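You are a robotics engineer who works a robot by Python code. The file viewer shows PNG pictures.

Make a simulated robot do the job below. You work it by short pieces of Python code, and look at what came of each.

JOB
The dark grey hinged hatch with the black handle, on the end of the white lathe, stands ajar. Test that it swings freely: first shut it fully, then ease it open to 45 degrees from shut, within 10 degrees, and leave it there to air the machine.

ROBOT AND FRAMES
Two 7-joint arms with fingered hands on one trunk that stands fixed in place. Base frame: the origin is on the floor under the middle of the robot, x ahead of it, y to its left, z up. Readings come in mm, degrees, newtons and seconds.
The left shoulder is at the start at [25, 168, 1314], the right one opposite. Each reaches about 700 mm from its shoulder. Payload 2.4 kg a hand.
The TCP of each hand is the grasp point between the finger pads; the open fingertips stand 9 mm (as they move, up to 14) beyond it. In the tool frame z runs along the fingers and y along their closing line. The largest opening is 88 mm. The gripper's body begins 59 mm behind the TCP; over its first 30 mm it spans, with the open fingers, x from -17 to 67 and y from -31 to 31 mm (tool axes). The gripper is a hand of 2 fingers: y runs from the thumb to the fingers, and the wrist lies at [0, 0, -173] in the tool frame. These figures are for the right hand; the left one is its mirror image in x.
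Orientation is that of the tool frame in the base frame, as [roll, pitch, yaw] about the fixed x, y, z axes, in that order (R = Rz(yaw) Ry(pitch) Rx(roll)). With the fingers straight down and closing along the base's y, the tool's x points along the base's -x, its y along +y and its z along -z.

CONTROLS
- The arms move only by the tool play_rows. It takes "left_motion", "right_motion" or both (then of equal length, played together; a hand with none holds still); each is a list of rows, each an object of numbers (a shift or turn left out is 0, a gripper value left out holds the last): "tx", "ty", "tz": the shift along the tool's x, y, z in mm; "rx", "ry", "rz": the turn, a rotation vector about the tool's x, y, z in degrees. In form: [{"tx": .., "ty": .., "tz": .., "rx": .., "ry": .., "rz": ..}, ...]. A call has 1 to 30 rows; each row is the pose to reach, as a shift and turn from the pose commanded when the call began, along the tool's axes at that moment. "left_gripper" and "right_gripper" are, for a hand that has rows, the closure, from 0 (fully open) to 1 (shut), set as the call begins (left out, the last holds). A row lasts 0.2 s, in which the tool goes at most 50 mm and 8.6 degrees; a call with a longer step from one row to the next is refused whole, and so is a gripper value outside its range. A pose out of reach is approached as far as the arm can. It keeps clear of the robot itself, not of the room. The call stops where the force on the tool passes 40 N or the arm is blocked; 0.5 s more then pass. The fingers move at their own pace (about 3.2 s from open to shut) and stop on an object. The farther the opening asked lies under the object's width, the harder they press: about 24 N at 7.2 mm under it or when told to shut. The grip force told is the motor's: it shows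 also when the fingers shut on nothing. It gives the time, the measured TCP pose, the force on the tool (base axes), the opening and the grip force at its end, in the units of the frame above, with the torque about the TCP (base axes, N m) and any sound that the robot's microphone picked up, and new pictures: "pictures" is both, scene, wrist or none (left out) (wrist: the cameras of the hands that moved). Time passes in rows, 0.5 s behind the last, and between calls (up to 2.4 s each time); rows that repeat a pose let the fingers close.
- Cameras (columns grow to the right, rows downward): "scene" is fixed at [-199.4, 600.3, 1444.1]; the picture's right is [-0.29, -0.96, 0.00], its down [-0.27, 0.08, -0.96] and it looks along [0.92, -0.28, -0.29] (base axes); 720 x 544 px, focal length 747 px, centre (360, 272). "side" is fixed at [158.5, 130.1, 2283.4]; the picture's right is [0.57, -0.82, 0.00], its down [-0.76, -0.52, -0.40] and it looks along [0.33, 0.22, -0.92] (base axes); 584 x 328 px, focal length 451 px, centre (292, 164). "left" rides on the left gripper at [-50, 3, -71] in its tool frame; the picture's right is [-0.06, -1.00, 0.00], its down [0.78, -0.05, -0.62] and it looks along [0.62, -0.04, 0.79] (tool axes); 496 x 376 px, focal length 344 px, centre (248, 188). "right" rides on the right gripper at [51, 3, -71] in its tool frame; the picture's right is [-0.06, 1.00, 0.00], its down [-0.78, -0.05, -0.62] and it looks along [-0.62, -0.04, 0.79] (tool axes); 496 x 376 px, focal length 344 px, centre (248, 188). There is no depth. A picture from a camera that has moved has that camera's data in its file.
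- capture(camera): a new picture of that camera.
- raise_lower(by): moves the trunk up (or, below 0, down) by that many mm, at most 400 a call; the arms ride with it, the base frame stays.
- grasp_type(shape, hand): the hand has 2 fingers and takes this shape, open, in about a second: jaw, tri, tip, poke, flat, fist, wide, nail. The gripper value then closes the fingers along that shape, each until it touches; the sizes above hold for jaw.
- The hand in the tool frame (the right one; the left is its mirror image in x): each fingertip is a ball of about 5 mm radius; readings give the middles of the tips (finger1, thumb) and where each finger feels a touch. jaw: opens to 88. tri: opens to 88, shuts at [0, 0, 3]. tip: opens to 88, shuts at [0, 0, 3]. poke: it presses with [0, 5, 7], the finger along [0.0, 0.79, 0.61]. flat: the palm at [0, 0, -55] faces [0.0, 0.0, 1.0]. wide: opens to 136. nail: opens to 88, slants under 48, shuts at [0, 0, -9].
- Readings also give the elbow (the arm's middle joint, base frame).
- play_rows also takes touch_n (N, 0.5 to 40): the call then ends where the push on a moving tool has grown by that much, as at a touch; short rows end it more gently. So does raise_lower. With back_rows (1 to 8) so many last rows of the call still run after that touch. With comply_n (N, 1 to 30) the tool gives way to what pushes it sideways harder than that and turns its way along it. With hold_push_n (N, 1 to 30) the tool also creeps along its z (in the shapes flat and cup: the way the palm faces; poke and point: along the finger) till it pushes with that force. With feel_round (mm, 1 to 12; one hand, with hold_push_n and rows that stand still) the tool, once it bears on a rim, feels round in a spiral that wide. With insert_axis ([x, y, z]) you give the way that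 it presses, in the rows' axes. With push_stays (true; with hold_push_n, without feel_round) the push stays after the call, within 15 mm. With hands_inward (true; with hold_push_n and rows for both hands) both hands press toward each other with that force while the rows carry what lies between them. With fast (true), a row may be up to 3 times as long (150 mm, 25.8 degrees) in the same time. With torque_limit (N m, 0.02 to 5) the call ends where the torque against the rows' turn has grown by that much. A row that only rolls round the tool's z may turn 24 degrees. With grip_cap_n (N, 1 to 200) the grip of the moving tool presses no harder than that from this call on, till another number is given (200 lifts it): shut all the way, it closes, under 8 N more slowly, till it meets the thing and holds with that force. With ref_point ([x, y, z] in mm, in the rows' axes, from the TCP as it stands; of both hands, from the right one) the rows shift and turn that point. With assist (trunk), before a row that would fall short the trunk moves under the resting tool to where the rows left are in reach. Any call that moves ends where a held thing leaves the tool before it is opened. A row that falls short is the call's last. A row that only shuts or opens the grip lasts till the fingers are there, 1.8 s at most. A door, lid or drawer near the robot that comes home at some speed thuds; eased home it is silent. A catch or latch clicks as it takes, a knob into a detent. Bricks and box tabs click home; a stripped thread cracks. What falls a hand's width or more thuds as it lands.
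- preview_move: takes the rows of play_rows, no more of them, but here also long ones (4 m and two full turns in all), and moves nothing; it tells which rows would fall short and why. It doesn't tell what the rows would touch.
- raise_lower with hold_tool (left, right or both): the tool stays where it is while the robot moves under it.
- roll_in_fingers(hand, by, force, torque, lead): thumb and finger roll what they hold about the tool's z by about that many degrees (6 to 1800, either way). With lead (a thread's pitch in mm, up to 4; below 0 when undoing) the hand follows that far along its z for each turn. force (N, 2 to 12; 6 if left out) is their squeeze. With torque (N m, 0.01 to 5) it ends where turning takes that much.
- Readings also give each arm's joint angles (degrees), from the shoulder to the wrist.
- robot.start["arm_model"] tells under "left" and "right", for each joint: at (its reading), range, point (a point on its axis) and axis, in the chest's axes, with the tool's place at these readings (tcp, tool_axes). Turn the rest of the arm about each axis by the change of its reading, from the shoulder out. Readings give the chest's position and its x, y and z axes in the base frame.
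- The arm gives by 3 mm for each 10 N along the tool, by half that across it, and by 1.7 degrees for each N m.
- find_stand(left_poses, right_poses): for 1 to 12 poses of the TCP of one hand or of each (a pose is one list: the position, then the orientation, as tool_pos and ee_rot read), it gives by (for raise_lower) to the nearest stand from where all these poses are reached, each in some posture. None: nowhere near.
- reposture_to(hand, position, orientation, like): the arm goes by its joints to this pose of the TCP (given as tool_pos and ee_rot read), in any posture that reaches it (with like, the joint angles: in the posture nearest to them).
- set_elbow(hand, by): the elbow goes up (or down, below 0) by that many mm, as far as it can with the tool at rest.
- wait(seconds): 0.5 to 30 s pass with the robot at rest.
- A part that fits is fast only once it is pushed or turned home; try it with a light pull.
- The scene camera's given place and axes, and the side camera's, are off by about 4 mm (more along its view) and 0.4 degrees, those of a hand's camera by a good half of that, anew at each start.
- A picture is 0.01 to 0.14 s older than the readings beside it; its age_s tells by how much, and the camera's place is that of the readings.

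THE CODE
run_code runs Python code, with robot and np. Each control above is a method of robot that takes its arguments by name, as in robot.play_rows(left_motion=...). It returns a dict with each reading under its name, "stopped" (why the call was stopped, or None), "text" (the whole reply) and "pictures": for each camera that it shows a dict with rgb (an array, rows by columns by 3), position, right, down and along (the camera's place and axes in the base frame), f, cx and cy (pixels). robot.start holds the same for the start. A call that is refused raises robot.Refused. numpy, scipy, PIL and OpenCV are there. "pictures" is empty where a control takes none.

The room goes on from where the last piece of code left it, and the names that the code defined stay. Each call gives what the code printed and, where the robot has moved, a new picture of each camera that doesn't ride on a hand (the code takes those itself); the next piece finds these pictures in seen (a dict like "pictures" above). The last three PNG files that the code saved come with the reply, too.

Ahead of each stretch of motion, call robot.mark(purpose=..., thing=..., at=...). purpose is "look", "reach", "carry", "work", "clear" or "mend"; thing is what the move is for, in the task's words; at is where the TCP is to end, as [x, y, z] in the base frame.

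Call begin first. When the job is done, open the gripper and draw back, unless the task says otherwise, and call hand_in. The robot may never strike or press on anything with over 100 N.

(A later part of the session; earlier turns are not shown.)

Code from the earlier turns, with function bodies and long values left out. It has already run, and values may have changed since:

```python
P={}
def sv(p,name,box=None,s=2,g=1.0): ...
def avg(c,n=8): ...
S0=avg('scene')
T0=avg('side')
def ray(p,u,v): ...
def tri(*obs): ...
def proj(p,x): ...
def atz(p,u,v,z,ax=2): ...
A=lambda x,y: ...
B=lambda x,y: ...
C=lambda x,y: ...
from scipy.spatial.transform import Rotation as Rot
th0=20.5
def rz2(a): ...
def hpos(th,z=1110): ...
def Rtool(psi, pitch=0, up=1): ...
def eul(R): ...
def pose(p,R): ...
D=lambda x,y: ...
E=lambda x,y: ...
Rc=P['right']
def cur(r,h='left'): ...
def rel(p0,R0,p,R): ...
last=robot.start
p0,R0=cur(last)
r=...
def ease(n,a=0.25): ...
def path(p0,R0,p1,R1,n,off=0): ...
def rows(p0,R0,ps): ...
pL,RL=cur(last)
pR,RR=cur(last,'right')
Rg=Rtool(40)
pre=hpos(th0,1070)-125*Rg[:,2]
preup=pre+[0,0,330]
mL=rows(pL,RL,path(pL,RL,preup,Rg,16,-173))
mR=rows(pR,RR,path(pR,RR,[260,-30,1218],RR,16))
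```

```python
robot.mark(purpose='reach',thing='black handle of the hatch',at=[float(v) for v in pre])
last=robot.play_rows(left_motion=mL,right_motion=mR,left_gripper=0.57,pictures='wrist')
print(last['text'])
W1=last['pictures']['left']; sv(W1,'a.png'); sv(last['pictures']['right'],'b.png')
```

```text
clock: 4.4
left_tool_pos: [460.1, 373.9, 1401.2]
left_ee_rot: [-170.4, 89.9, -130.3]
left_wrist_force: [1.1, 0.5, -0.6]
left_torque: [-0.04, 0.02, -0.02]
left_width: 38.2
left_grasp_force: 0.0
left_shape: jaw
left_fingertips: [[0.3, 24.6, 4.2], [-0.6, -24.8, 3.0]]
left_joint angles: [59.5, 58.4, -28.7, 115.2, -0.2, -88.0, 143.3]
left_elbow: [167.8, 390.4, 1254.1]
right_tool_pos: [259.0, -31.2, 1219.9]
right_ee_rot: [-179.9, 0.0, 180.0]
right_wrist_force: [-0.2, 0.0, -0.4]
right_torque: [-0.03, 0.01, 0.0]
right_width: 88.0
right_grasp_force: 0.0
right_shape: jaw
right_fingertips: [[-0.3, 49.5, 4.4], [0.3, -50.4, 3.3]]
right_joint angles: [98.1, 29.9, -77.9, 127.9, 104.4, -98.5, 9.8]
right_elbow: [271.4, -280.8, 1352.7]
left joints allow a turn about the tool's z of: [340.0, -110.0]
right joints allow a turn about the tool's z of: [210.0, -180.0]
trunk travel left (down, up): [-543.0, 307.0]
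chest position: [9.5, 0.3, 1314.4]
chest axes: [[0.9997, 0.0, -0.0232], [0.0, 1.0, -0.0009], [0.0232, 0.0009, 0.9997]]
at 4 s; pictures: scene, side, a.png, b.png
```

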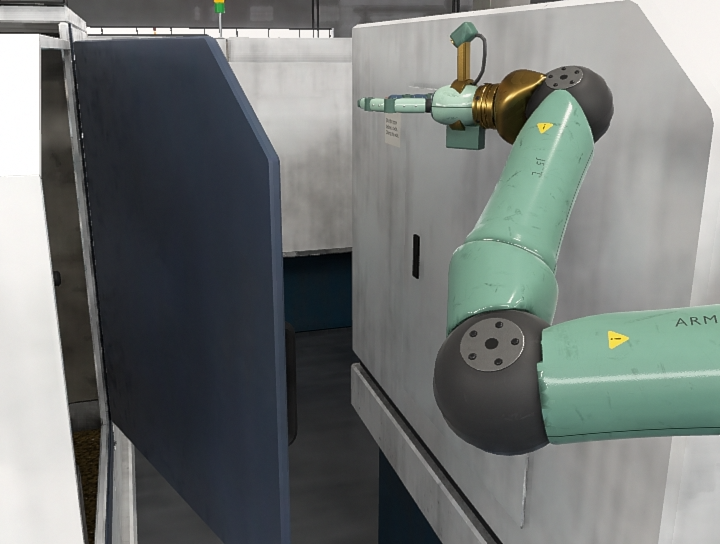

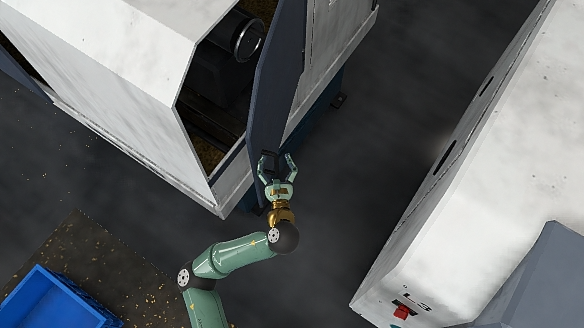

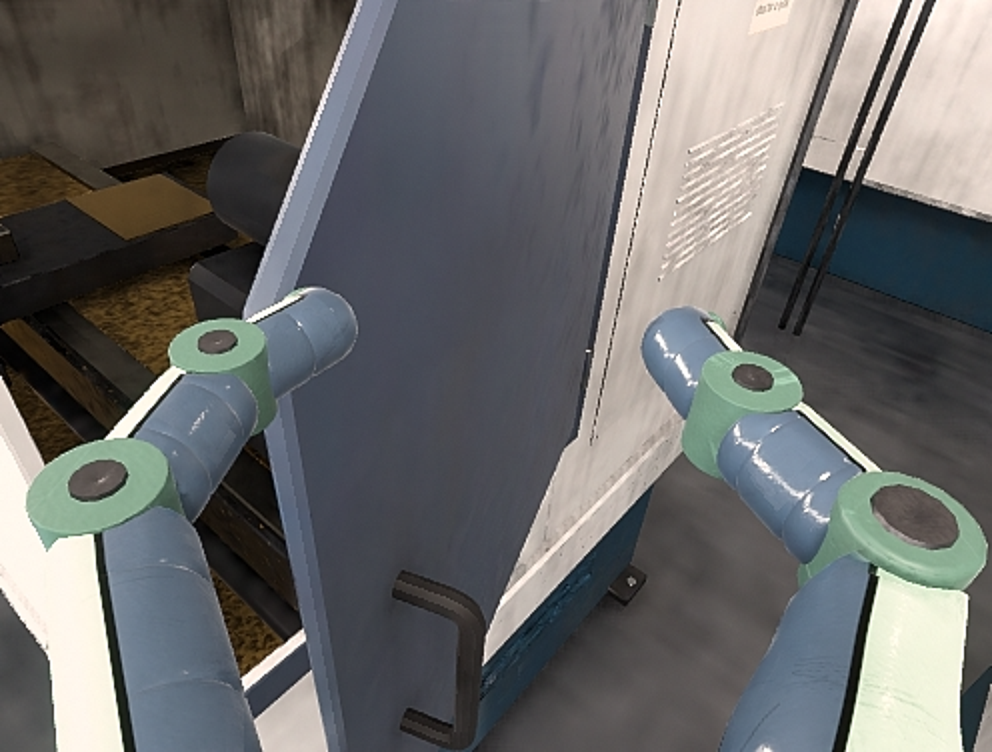

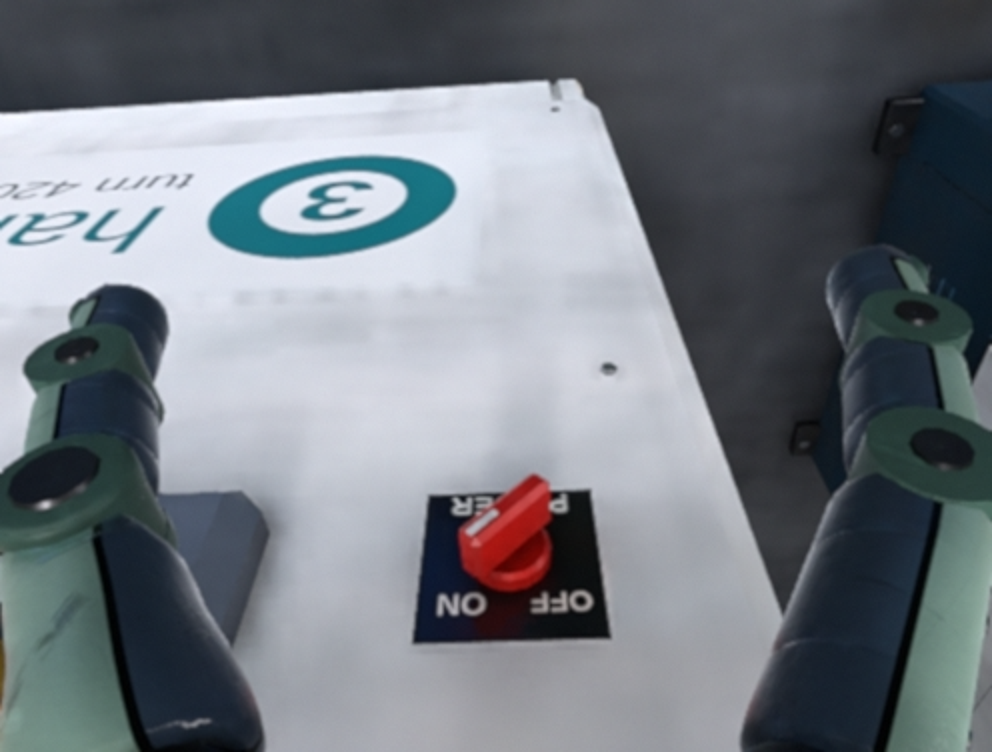

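```python
Rc2=avg('right'); T1=avg('side'); W1=avg('left')
print(tri((Rc,303/2,271/2),(Rc2,591/2,490/2)),tri((Rc,246/2,405/2),(Rc2,610/2,637/2)))
print('knob',tri((Rc,180/2,212/2),(Rc2,535/2,475/2)))
print(atz(Rc2,268/2,530/2,417,0),atz(Rc2,243/2,492/2,417,0))
sv(Rc2,'a.png',(0,200,200,376),5,0.8); sv(T1,'b.png',(380,200,584,328),6,1)
for z in (1380,1400,1420): print(atz(T1,501,323,z))
for z in (1500,1520): print(atz(T1,550,222,z))
sv(W1,'c.png',(160,260,280,376),8,0.7)
```

```text
(array([ 399. ,   -6. , 1117.7]), [1.1, 1.1]) (array([ 399.8,   -6.1, 1175.9]), [0.5, 0.5])
knob (array([ 372.5,  -26.5, 1134. ]), [0.9, 0.9])
[ 417.  -131.6 1114.4] [ 417.  -147.8 1093.5]
[ 432.9 -162.  1380. ]
[ 426.8 -155.6 1400. ]
[ 420.7 -149.1 1420. ]
[ 605.1 -124.9 1500. ]
[ 593.7 -118.4 1520. ]
at 4 s; pictures: a.png, b.png, c.png
```

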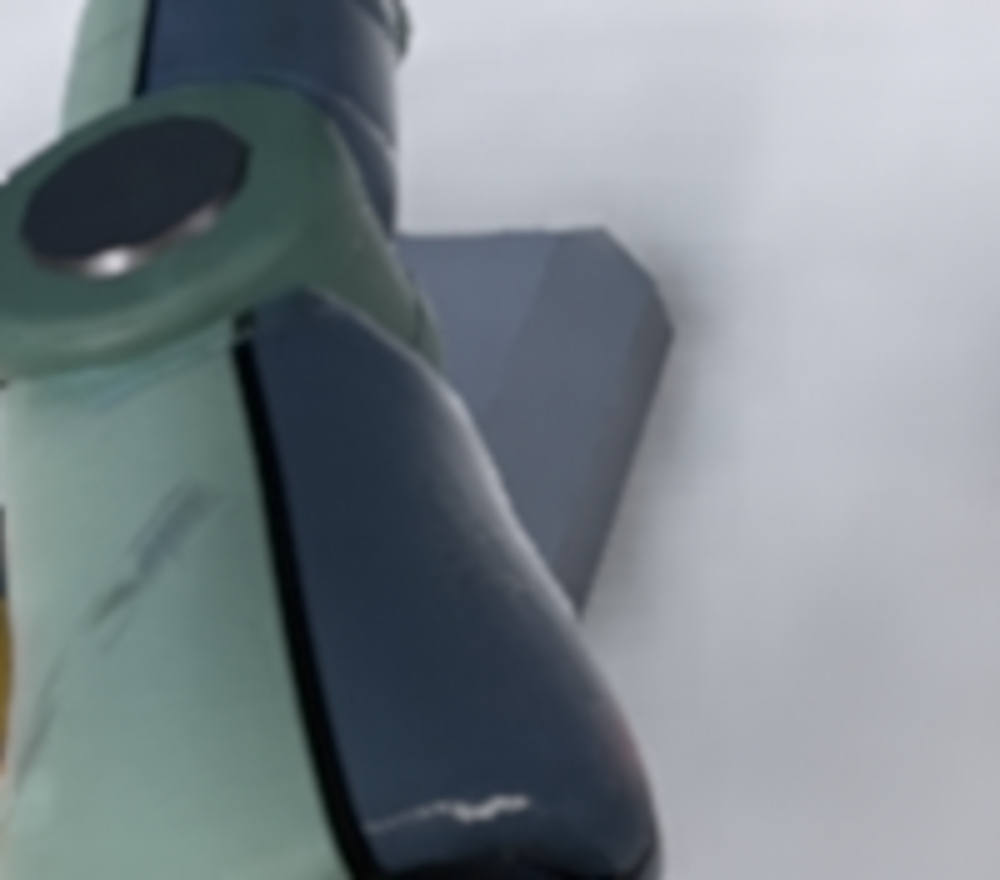

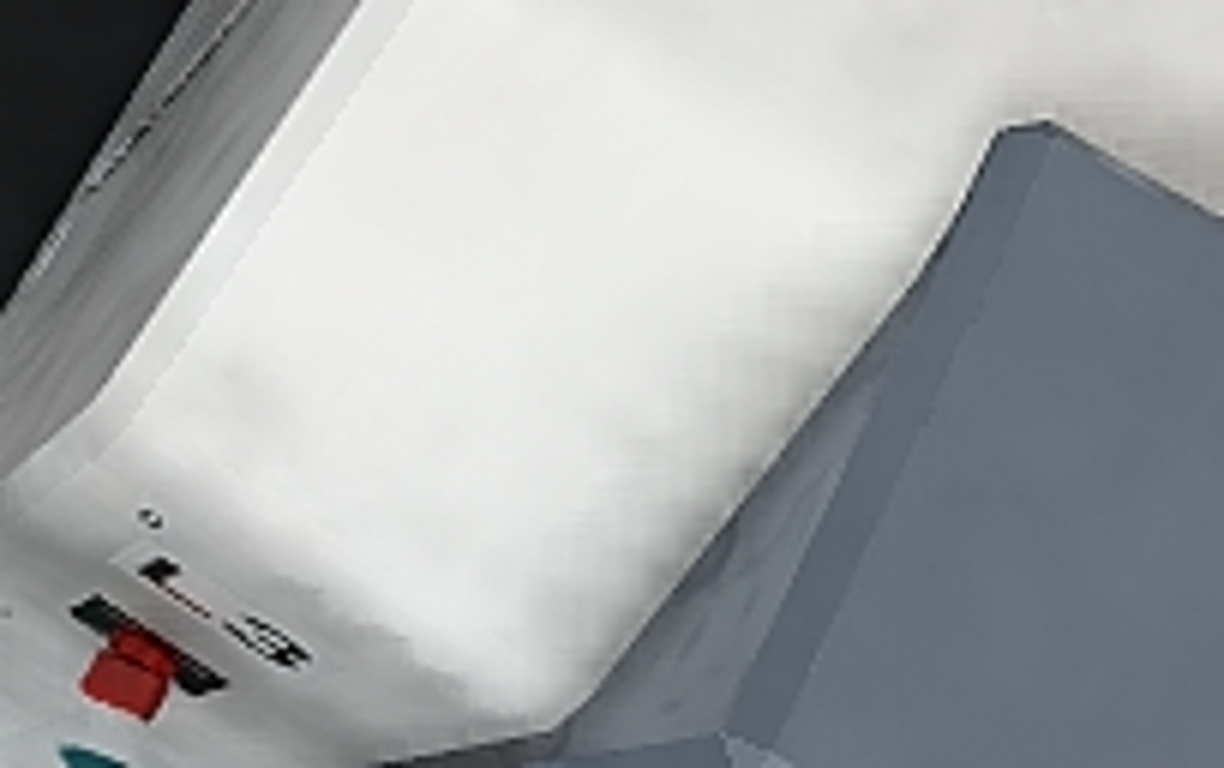

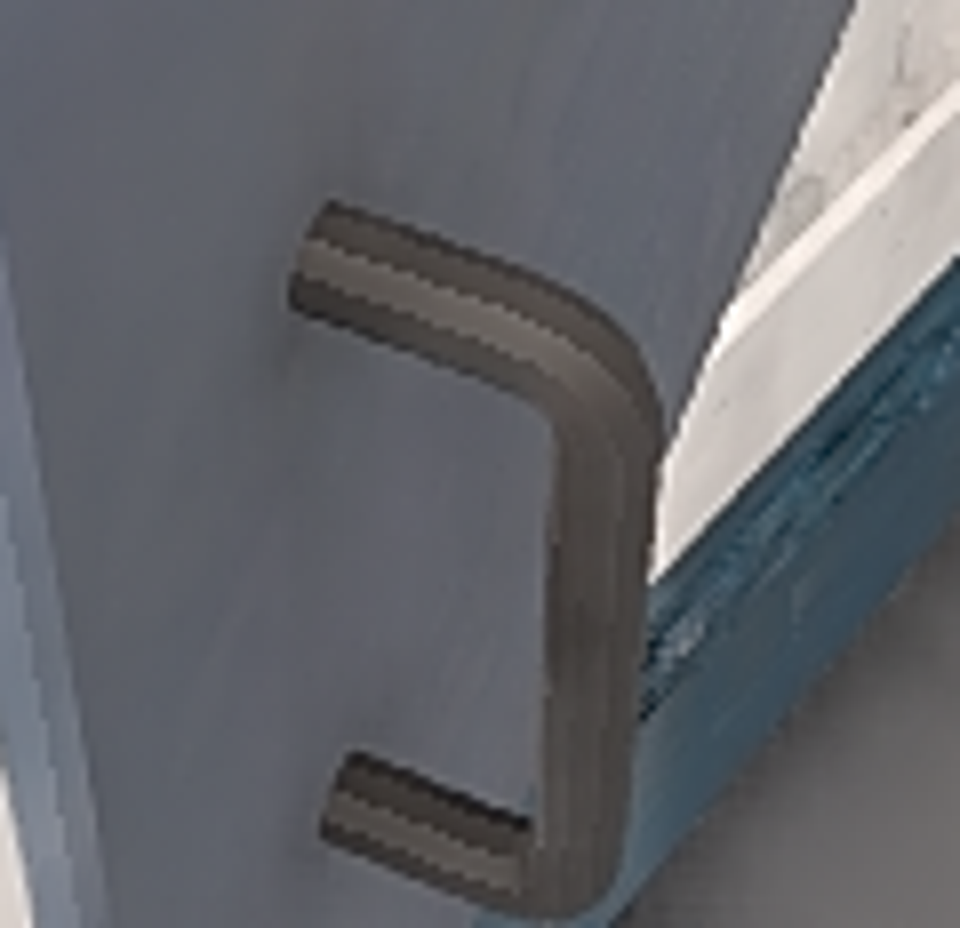

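```python
pR,RR=cur(last,'right')
mR=rows(pR,RR,path(pR,RR,[248,-130,1218],RR,7))
t=robot.preview_move(right_motion=mR)['text'];print(t)
if 'every row' in t:
    robot.mark(purpose='clear',thing="neighbouring machine's control panel",at=[248,-130,1218])
    last=robot.play_rows(right_motion=mR,pictures='wrist');print(last['text'])
    Rc3=last['pictures']['right'];sv(Rc3,'a.png')
```

```text
every row is in reach
right fingertips at the last pose, as now bent (base frame): [[247.0, -81.0, 1213.0], [247.0, -180.0, 1214.0]]
clock: 6.6
left_tool_pos: [460.5, 373.7, 1401.4]
left_ee_rot: [178.8, 89.8, -141.1]
left_wrist_force: [0.0, 0.2, 0.3]
left_torque: [-0.01, 0.0, -0.02]
left_width: 38.2
left_grasp_force: 0.0
left_shape: jaw
left_fingertips: [[0.3, 24.6, 4.2], [-0.6, -24.8, 3.0]]
left_joint angles: [59.4, 58.4, -28.6, 115.0, -0.2, -87.7, 143.3]
left_elbow: [167.8, 390.4, 1254.1]
right_tool_pos: [246.7, -130.0, 1216.5]
right_ee_rot: [-179.9, 0.0, 180.0]
right_wrist_force: [-0.3, 0.0, 0.6]
right_torque: [-0.01, 0.02, 0.0]
right_width: 88.0
right_grasp_force: 0.0
right_shape: jaw
right_fingertips: [[-0.3, 49.5, 4.4], [0.3, -50.4, 3.3]]
right_joint angles: [95.3, 54.2, -73.4, 138.9, 106.8, -101.2, -3.2]
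right_elbow: [203.6, -372.3, 1335.8]
right joints allow a turn about the tool's z of: [180.0, -170.0]
trunk travel left (down, up): [-543.0, 307.0]
chest position: [8.6, 0.1, 1314.5]
chest axes: [[0.9997, 0.0, -0.023], [0.0, 1.0, -0.0004], [0.023, 0.0004, 0.9997]]
at 7 s; pictures: scene, side, a.png
```

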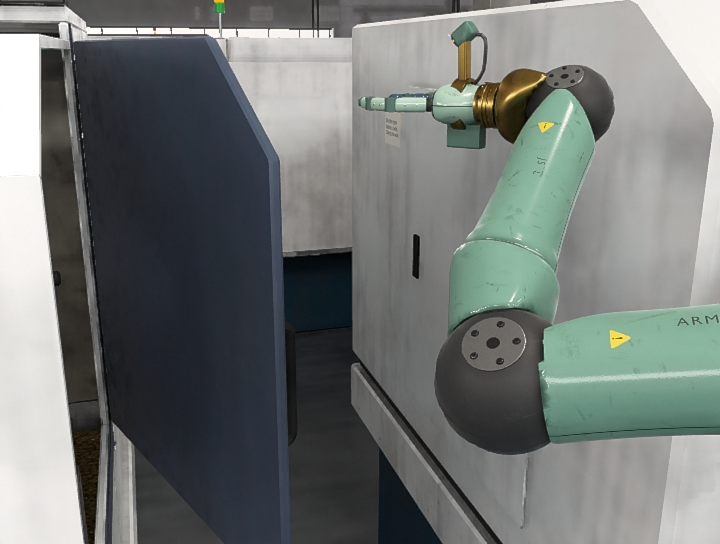

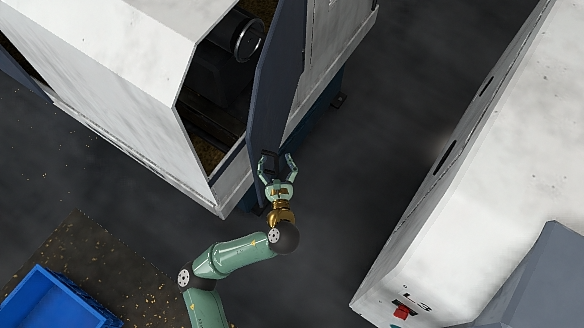

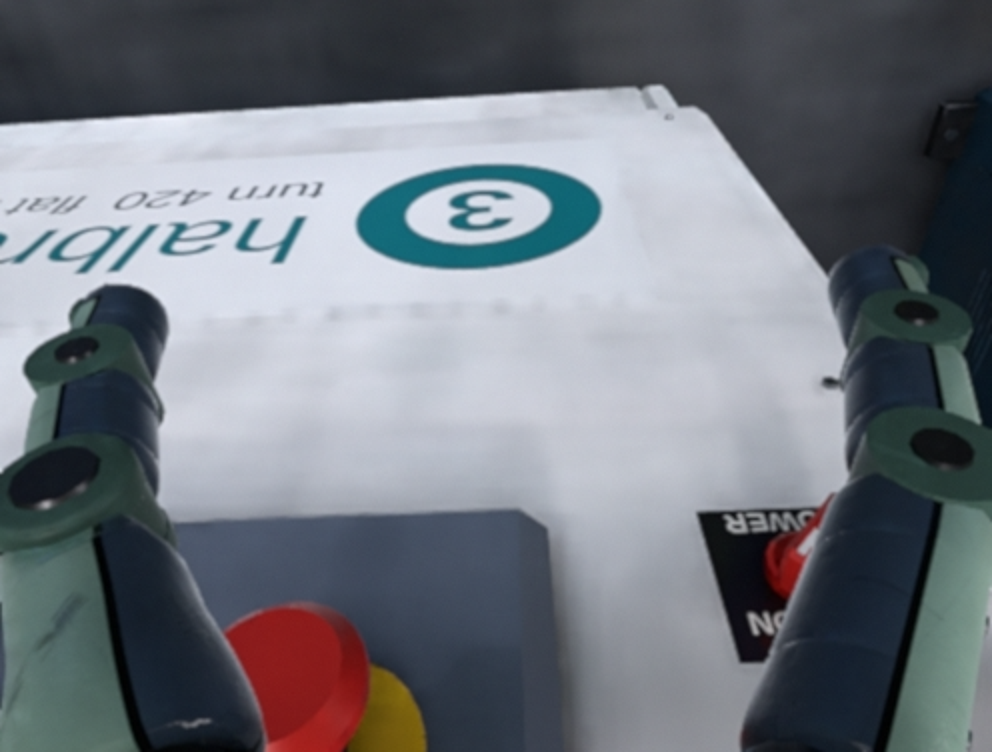

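```python
Rc3=avg('right')
print('panel corner',tri((Rc2,243/2,492/2),(Rc3,521/2,510/2)),tri((Rc2,268/2,530/2),(Rc3,551/2,548/2)))
print('yellow',tri((Rc2,3/2,690/2),(Rc3,423/2,710/2)))
for x in (290,300,310,320,330,340,350):
    print(x,'cap right',atz(Rc3,370/2,675/2,x,0),'cap bottom',atz(Rc3,295/2,602/2,x,0),'face right',atz(Rc3,337/2,660/2,x,0),'yel right',atz(Rc3,426/2,740/2,x,0),'yel bottom',atz(Rc3,360/2,664/2,x,0))
sv(Rc3,'a.png',(60,240,300,376),5,0.9)
sv(T0,'b.png',(330,250,450,328),8,0.9)
print(atz(T0,365,288,1391),atz(T0,400.5,288,1391))
```

```text
panel corner (array([ 384.5, -129.1, 1125.2]), [0.8, 0.8]) (array([ 392.2, -119.3, 1136.2]), [0.8, 0.8])
yellow (array([ 357.4, -153.4, 1209.3]), [0.0, 0.0])
290 cap right [ 290.  -149.9 1237.3] cap bottom [ 290.  -163.6 1224.9] face right [ 290.  -155.1 1234.8] yel right [ 290.  -141.2 1246.5] yel bottom [ 290.  -151.6 1235.6]
300 cap right [ 300.  -152.5 1231.8] cap bottom [ 300.  -167.7 1218.1] face right [ 300.  -158.3 1229.1] yel right [ 300.  -142.8 1242. ] yel bottom [ 300.  -154.4 1229.9]
310 cap right [ 310.  -155.1 1226.3] cap bottom [ 310.  -171.7 1211.2] face right [ 310.  -161.4 1223.3] yel right [ 310.  -144.4 1237.5] yel bottom [ 310.  -157.1 1224.2]
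320 cap right [ 320.  -157.6 1220.8] cap bottom [ 320.  -175.8 1204.4] face right [ 320.  -164.5 1217.6] yel right [ 320. -146. 1233.] yel bottom [ 320.  -159.9 1218.6]
330 cap right [ 330.  -160.2 1215.3] cap bottom [ 330.  -179.8 1197.6] face right [ 330.  -167.6 1211.8] yel right [ 330.  -147.7 1228.5] yel bottom [ 330.  -162.6 1212.9]
340 cap right [ 340.  -162.8 1209.8] cap bottom [ 340.  -183.9 1190.7] face right [ 340.  -170.8 1206.1] yel right [ 340.  -149.3 1224. ] yel bottom [ 340.  -165.4 1207.2]
350 cap right [ 350.  -165.3 1204.4] cap bottom [ 350.  -187.9 1183.9] face right [ 350.  -173.9 1200.3] yel right [ 350.  -150.9 1219.5] yel bottom [ 350.  -168.1 1201.5]
[ 340.6   84.2 1391. ] [ 379.2   27.8 1391. ]
at 7 s; pictures: a.png, b.png
```

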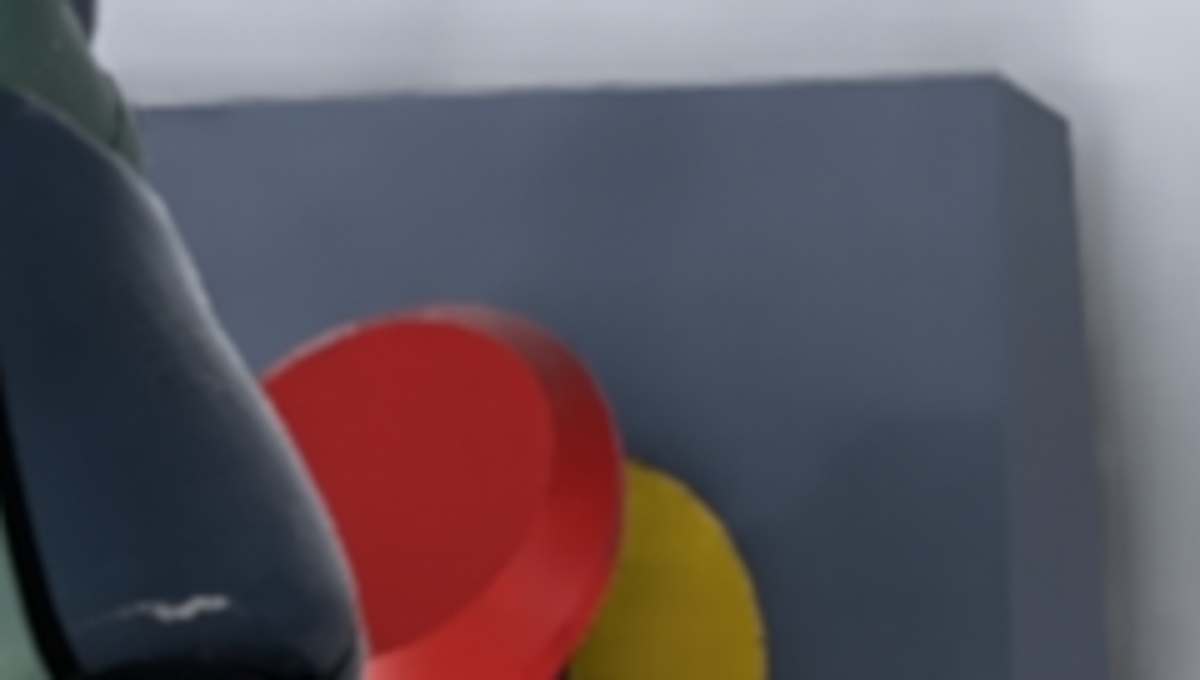

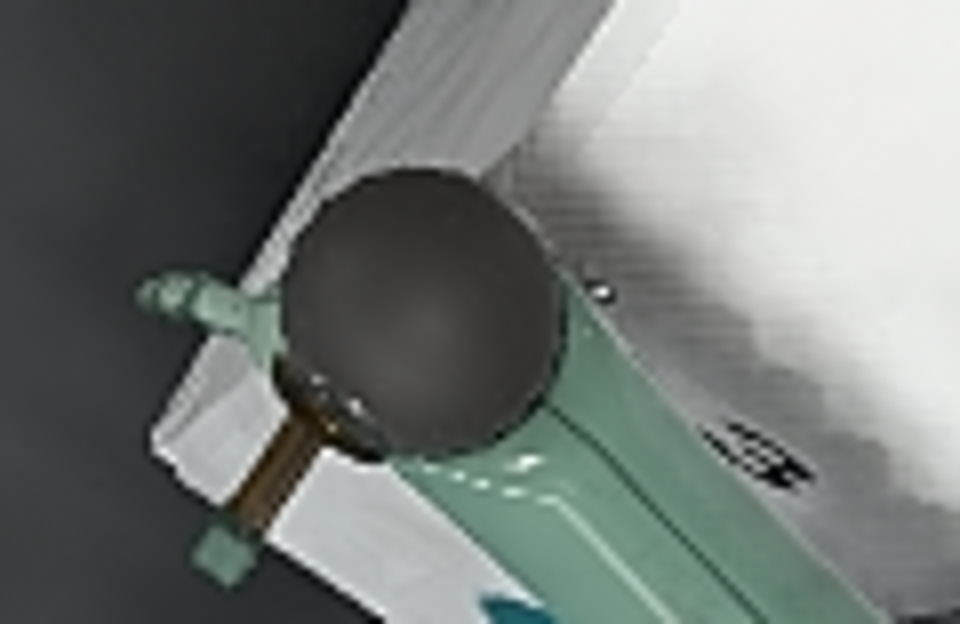

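```python
robot.mark(purpose='reach',thing='black handle of the hatch',at=[float(v) for v in pre])
last=robot.raise_lower(by=-120);print(last['text'])
Rc4=robot.capture(camera='right')['pictures']['right'];sv(Rc4,'a.png')
W2=avg('left');sv(W2,'b.png')
```

```text
clock: 8.7
left_tool_pos: [459.0, 374.3, 1282.2]
left_ee_rot: [151.6, 89.9, -168.4]
left_wrist_force: [-0.5, 0.0, 0.3]
left_torque: [0.01, -0.01, -0.01]
left_width: 38.2
left_grasp_force: 0.0
left_shape: jaw
left_fingertips: [[0.3, 24.6, 4.2], [-0.6, -24.8, 3.0]]
left_joint angles: [51.8, 18.2, 9.1, 117.4, -20.6, -80.8, 98.7]
left_elbow: [243.3, 257.8, 1046.7]
right_tool_pos: [247.6, -130.1, 1097.1]
right_ee_rot: [-179.9, 0.1, 180.0]
right_wrist_force: [0.2, -0.2, 0.4]
right_torque: [0.01, 0.02, 0.0]
right_width: 88.0
right_grasp_force: 0.0
right_shape: jaw
right_fingertips: [[-0.3, 49.5, 4.4], [0.3, -50.4, 3.3]]
right_joint angles: [84.4, 50.8, -58.3, 140.8, 106.2, -109.9, 1.3]
right_elbow: [222.8, -362.5, 1176.4]
trunk travel left (down, up): [-423.0, 427.0]
chest position: [17.1, 0.2, 1194.8]
chest axes: [[0.9984, 0.0, -0.0571], [0.0, 1.0, 0.0001], [0.0571, -0.0001, 0.9984]]
at 9 s; pictures: scene, side, a.png, b.png
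```

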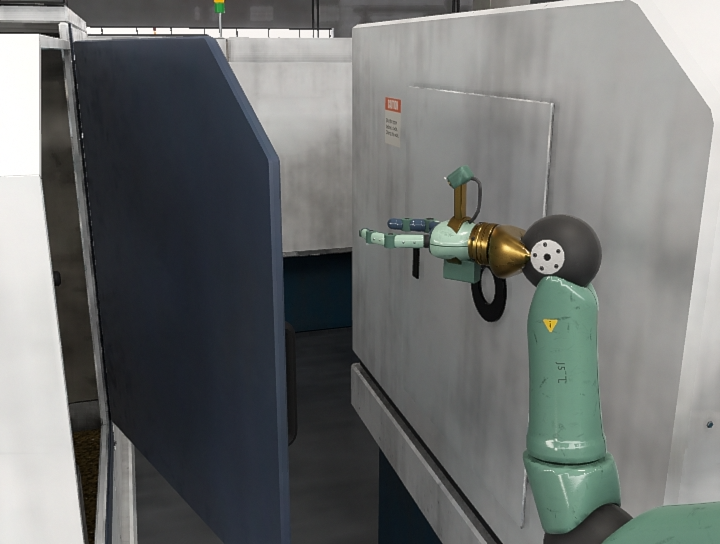

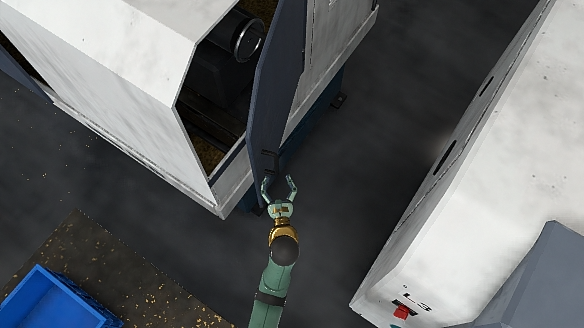

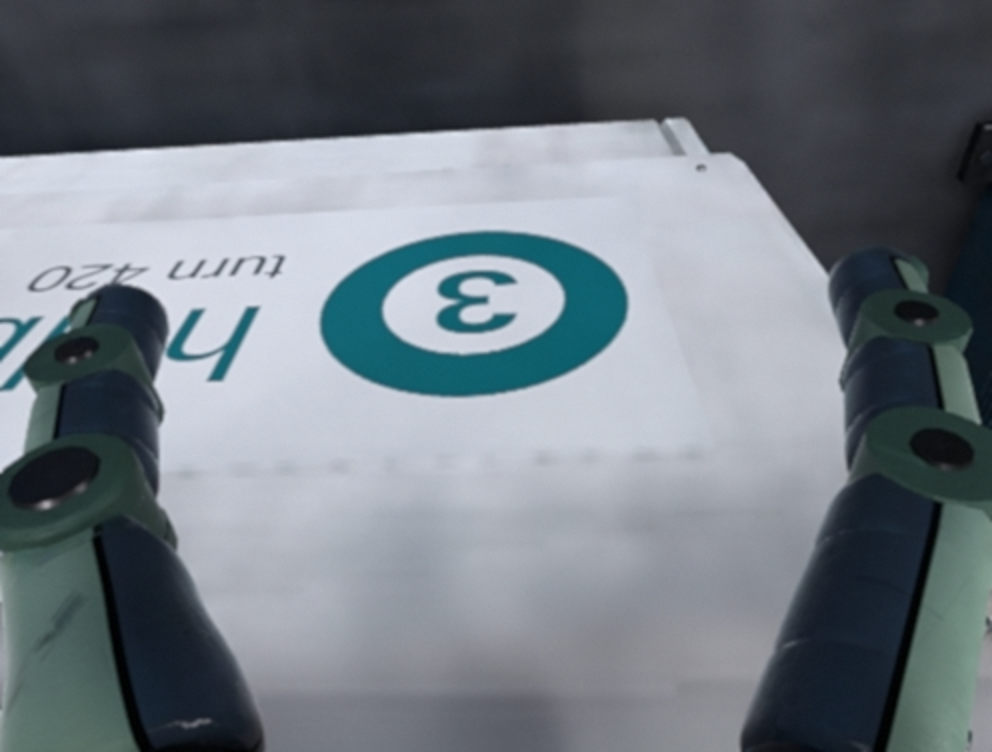

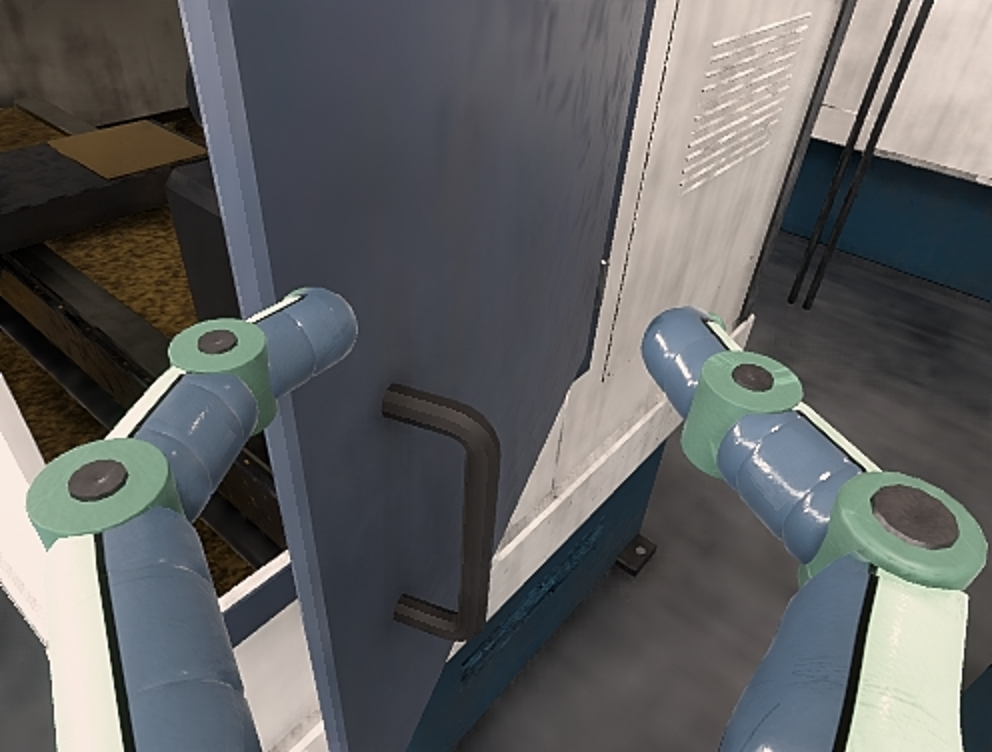

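```python
last=robot.raise_lower(by=-210);print(last['text'])
W3=avg('left');sv(W3,'b.png',g=0.8)
sv(W2,'a.png',(170,170,330,330),6,0.7)
```

```text
clock: 11.8
left_tool_pos: [459.4, 374.5, 1073.1]
left_ee_rot: [-3.5, 89.9, 36.5]
left_wrist_force: [0.3, 0.9, -0.4]
left_torque: [0.02, -0.02, 0.0]
left_width: 38.2
left_grasp_force: 0.0
left_shape: jaw
left_fingertips: [[0.3, 24.6, 4.2], [-0.6, -24.8, 3.0]]
left_joint angles: [66.0, -6.4, 27.0, 124.5, -27.0, -74.6, 69.1]
left_elbow: [302.3, 150.5, 848.3]
right_tool_pos: [255.6, -130.3, 876.8]
right_ee_rot: [179.9, -2.9, -179.9]
right_wrist_force: [0.4, -0.1, 0.5]
right_torque: [0.01, -0.01, 0.0]
right_width: 88.0
right_grasp_force: 0.0
right_shape: jaw
right_fingertips: [[-0.3, 49.5, 4.4], [0.3, -50.4, 3.3]]
right_joint angles: [84.7, 49.4, -52.4, 144.6, 108.6, -112.6, 6.1]
right_elbow: [252.4, -360.7, 948.4]
trunk travel left (down, up): [-213.0, 637.0]
chest position: [47.5, -0.9, 984.5]
chest axes: [[0.984, 0.0001, -0.1781], [0.0, 1.0, 0.0004], [0.1781, -0.0004, 0.984]]
at 12 s; pictures: scene, side, b.png, a.png
```

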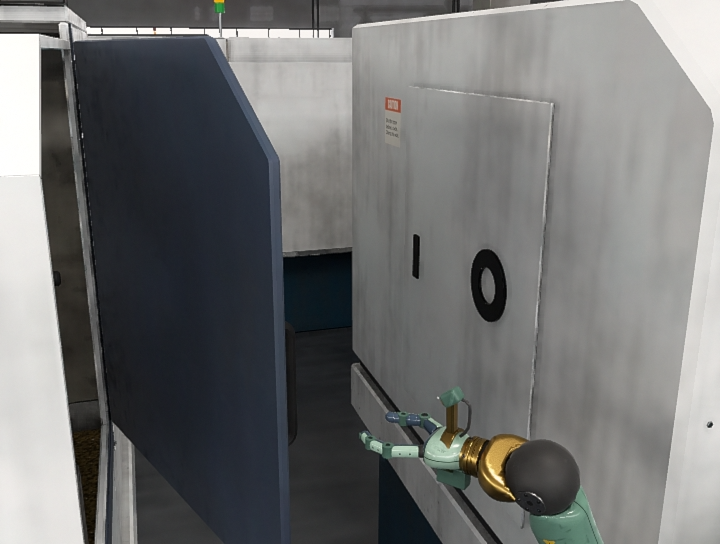

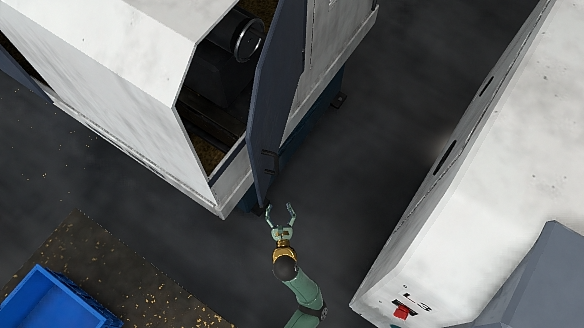

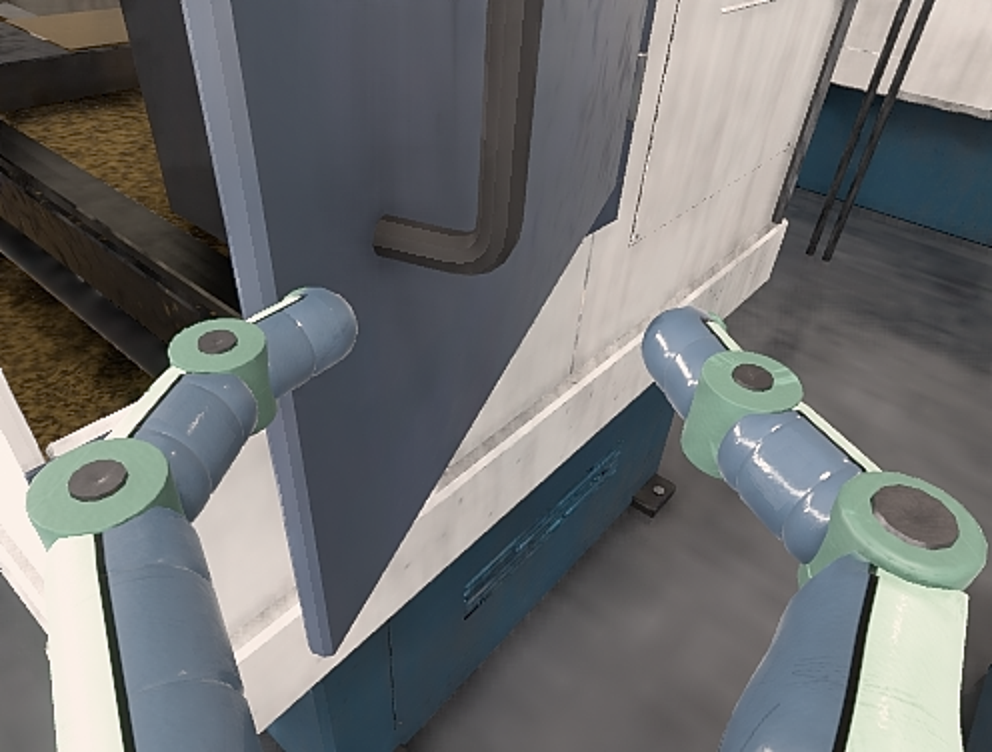

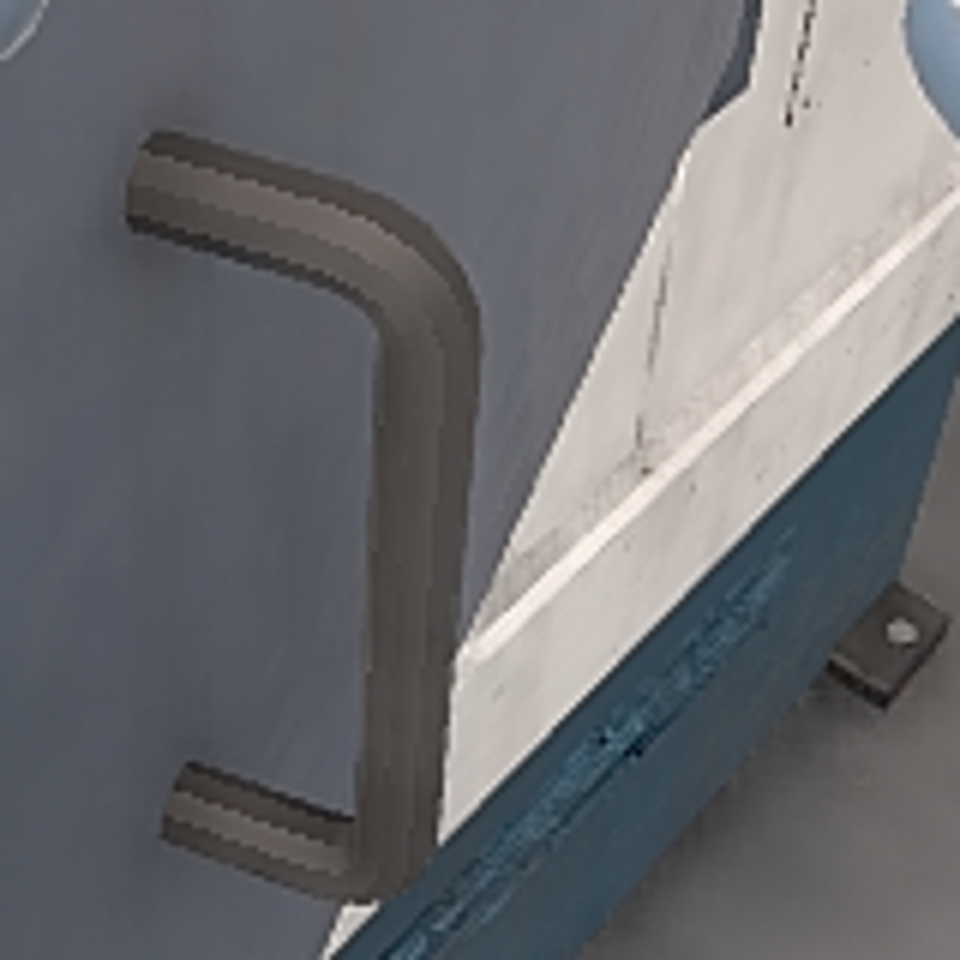

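```python
w1=lambda x,y:(W1,160+x/8,260+y/8)
w2=lambda x,y:(W2,170+x/6,170+y/6)
w3=lambda x,y:(W3,x/2,y/2)
print('foot low',tri(w1(348,797),w2(185,803),w3(384,236)))
print('foot top',tri(w1(320,257),w2(150,180),C(617,908)))
print('bend low',tri(w1(568,875),w2(385,860),w3(490,247)))
print('door bottom corner',tri(w3(323,652),C(607,1243)))
print('hinge plate corner',tri((W1,578/2,437/2),w2(748,92),w3(617,219)),tri((W1,578/2,437/2),w2(748,92),w3(617,219),C(864,425)))
print('door hinge corner',tri((W1,564/2,448/2),w2(697,128),w3(587,236)),tri((W1,564/2,448/2),w2(697,128),w3(587,236),C(845,452)))
# vertical lines -> horizontal bearings
def vline(*obs):
    A=[];b=[]
    for ob in obs:
        o,d=ray(*ob);n=np.array([-d[1],d[0]]);n/=np.linalg.norm(n);A.append(n);b.append(n@o[:2])
    A=np.array(A);b=np.array(b);x=np.linalg.lstsq(A,b,rcond=None)[0];return x.round(1),(A@x-b).round(1)
for v in (10,40,70,100):
    row=W3['rgb'][v,230:280].mean(1);g=np.abs(np.diff(row));print(v,row.round().astype(int))
pL,RL=cur(last)
def intool(u,v,x):
    o,d=ray(W3,u/2,v/2);o=RL.T@(o-pL);d=RL.T@d;return (o+d*(x-o[0])/d[0]).round(1)
print(intool(98,481,-8),intool(27,500,-8),intool(217,342,-7),intool(169,352,-7),intool(320,325,0),intool(680,345,0),intool(915,517,-8))
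sv(W3,'a.png',(170,0,340,150),6,0.7)
```

```text
foot low (array([ 539. ,  483.9, 1018.4]), [0.6, 0.4, 0.5])
foot top (array([ 547.4,  494.5, 1145.4]), [3.1, 1.3, 1.9])
bend low (array([ 551.4,  449.4, 1023.3]), [0.5, 0.4, 0.7])
door bottom corner (array([484.9, 476.5, 843.4]), [2.3, 2.3])
hinge plate corner (array([1038.6,  663.7,  797.9]), [1.1, 1.4, 0.6]) (array([1048.3,  672. ,  790.6]), [3.9, 4.2, 3.2, 9.2])
door hinge corner (array([1026.6,  681.8,  774.2]), [5.6, 2.7, 8.2]) (array([1034.5,  686.6,  768.2]), [6.0, 3.3, 8.1, 1.8])
10 [69 69 70 70 70 70 71 71 72 72 73 75 82 52 48 55 48 50 51 54 55 57 61 54
 56 57 57 57 58 58 62 36 42 45 46 46 46 46 44 44 35 97 89 86 86 87 88 89
 90 91]
40 [69 70 69 71 71 71 72 72 72 73 75 74 56 59 49 49 50 51 52 55 57 54 54 55
 56 57 57 57 60 41 43 43 43 44 43 46 40 38 81 83 83 84 83 82 83 83 84 85
 84 84]
70 [63 64 65 65 65 65 67 67 68 72 50 50 40 49 50 51 53 54 57 52 52 53 52 54
 53 55 59 37 41 41 41 41 42 36 33 77 79 77 78 77 77 76 76 78 80 80 81 80
 81 82]
100 [57 58 59 59 60 61 62 63 68 42 47 39 42 43 44 46 48 42 45 47 48 49 50 51
 55 36 39 39 40 40 38 36 43 80 73 73 74 74 74 75 72 75 76 76 77 77 77 77
 79 78]
[ -8.   32.2 -34.2] [ -8.   36.6 -36.4] [ -7.   29.6 -13.7] [ -7.   33.7 -15.8] [ 0.  22.5  0.4] [  0.  -23.5   0.1] [ -8.  -34.  -34.4]
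at 12 s; pictures: a.png
```

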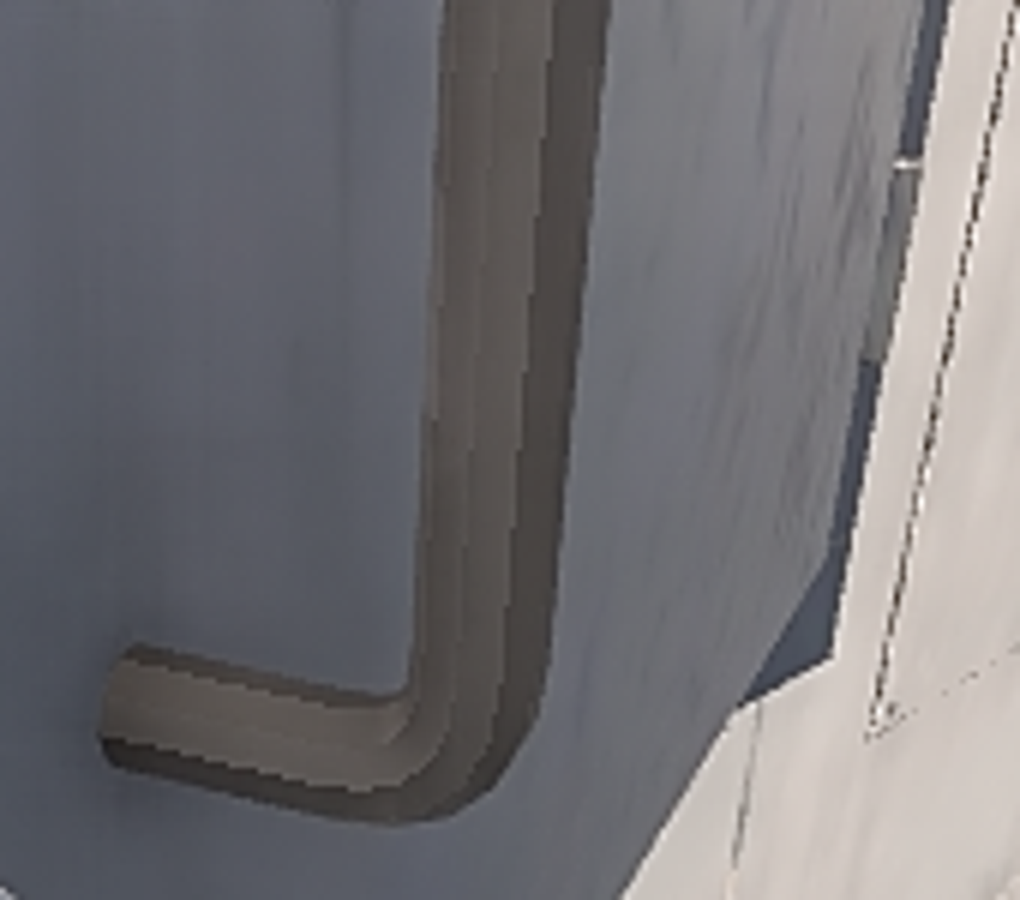

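```python
w3z=lambda x,y:(W3,170+x/6,y/6)
print('hinge',vline(w3z(890,260),C(858,340),A(330,542),B(425,400)),vline(w3z(890,260),A(330,542)),vline(C(858,340),A(330,542)))
print('hinge top of barrel',tri(w3z(908,163),(W2,604/2,262/2),(W1,589/2,351/2)),tri(w3z(908,163),(W2,604/2,262/2),(W1,589/2,351/2),C(858,308)))
print('bar',vline((W3,257,10.5),(W3,252.5,70.5),(S0,296-6.0,380)),vline((W3,257,10.5),(W3,252.5,70.5),(S0,296-6.0,380),C(700,985)))
print('edge',vline(w3(218,100),A(1105,900)),vline(w3(218,100),A(1105,900),C(565,1030)))
# scene camera check against the fingertip
tip=pL+RL@np.array(last['left_fingertips'][0]);tip2=pL+RL@np.array(last['left_fingertips'][1])
print(proj(S0,tip),proj(S0,tip2),proj(T0,tip),proj(T0,tip2))
S3=avg('scene');T3=avg('side')
sv(S3,'a.png',(270,380,420,470),8);sv(T3,'b.png',(240,140,320,230),10,0.7)
```

```text
hinge (array([1037.5,  675.9]), array([ 6.3, -5.4,  0.5, -1.4])) (array([1051.6,  676.3]), array([0., 0.])) (array([1025.3,  674.7]), array([ 0., -0.]))
hinge top of barrel (array([999.5, 649.2, 975.7]), [0.6, 0.4, 0.2]) (array([1006.9,  655.8,  972. ]), [3.4, 2.4, 3.3, 7.5])
bar (array([560.5, 454.4]), array([ 0.1, -0.1, -0. ])) (array([558.7, 454.7]), array([ 1.4,  1.3, -0.1, -2.6]))
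edge (array([485.7, 477.6]), array([-0., -0.])) (array([485.2, 477.9]), array([ 0.6,  0.2, -0.6]))
[369.80628322 431.38223485] [395.78716638 411.84011865] [271.89757669 207.64179124] [289.44806355 206.31434251]
at 12 s; pictures: a.png, b.png
```

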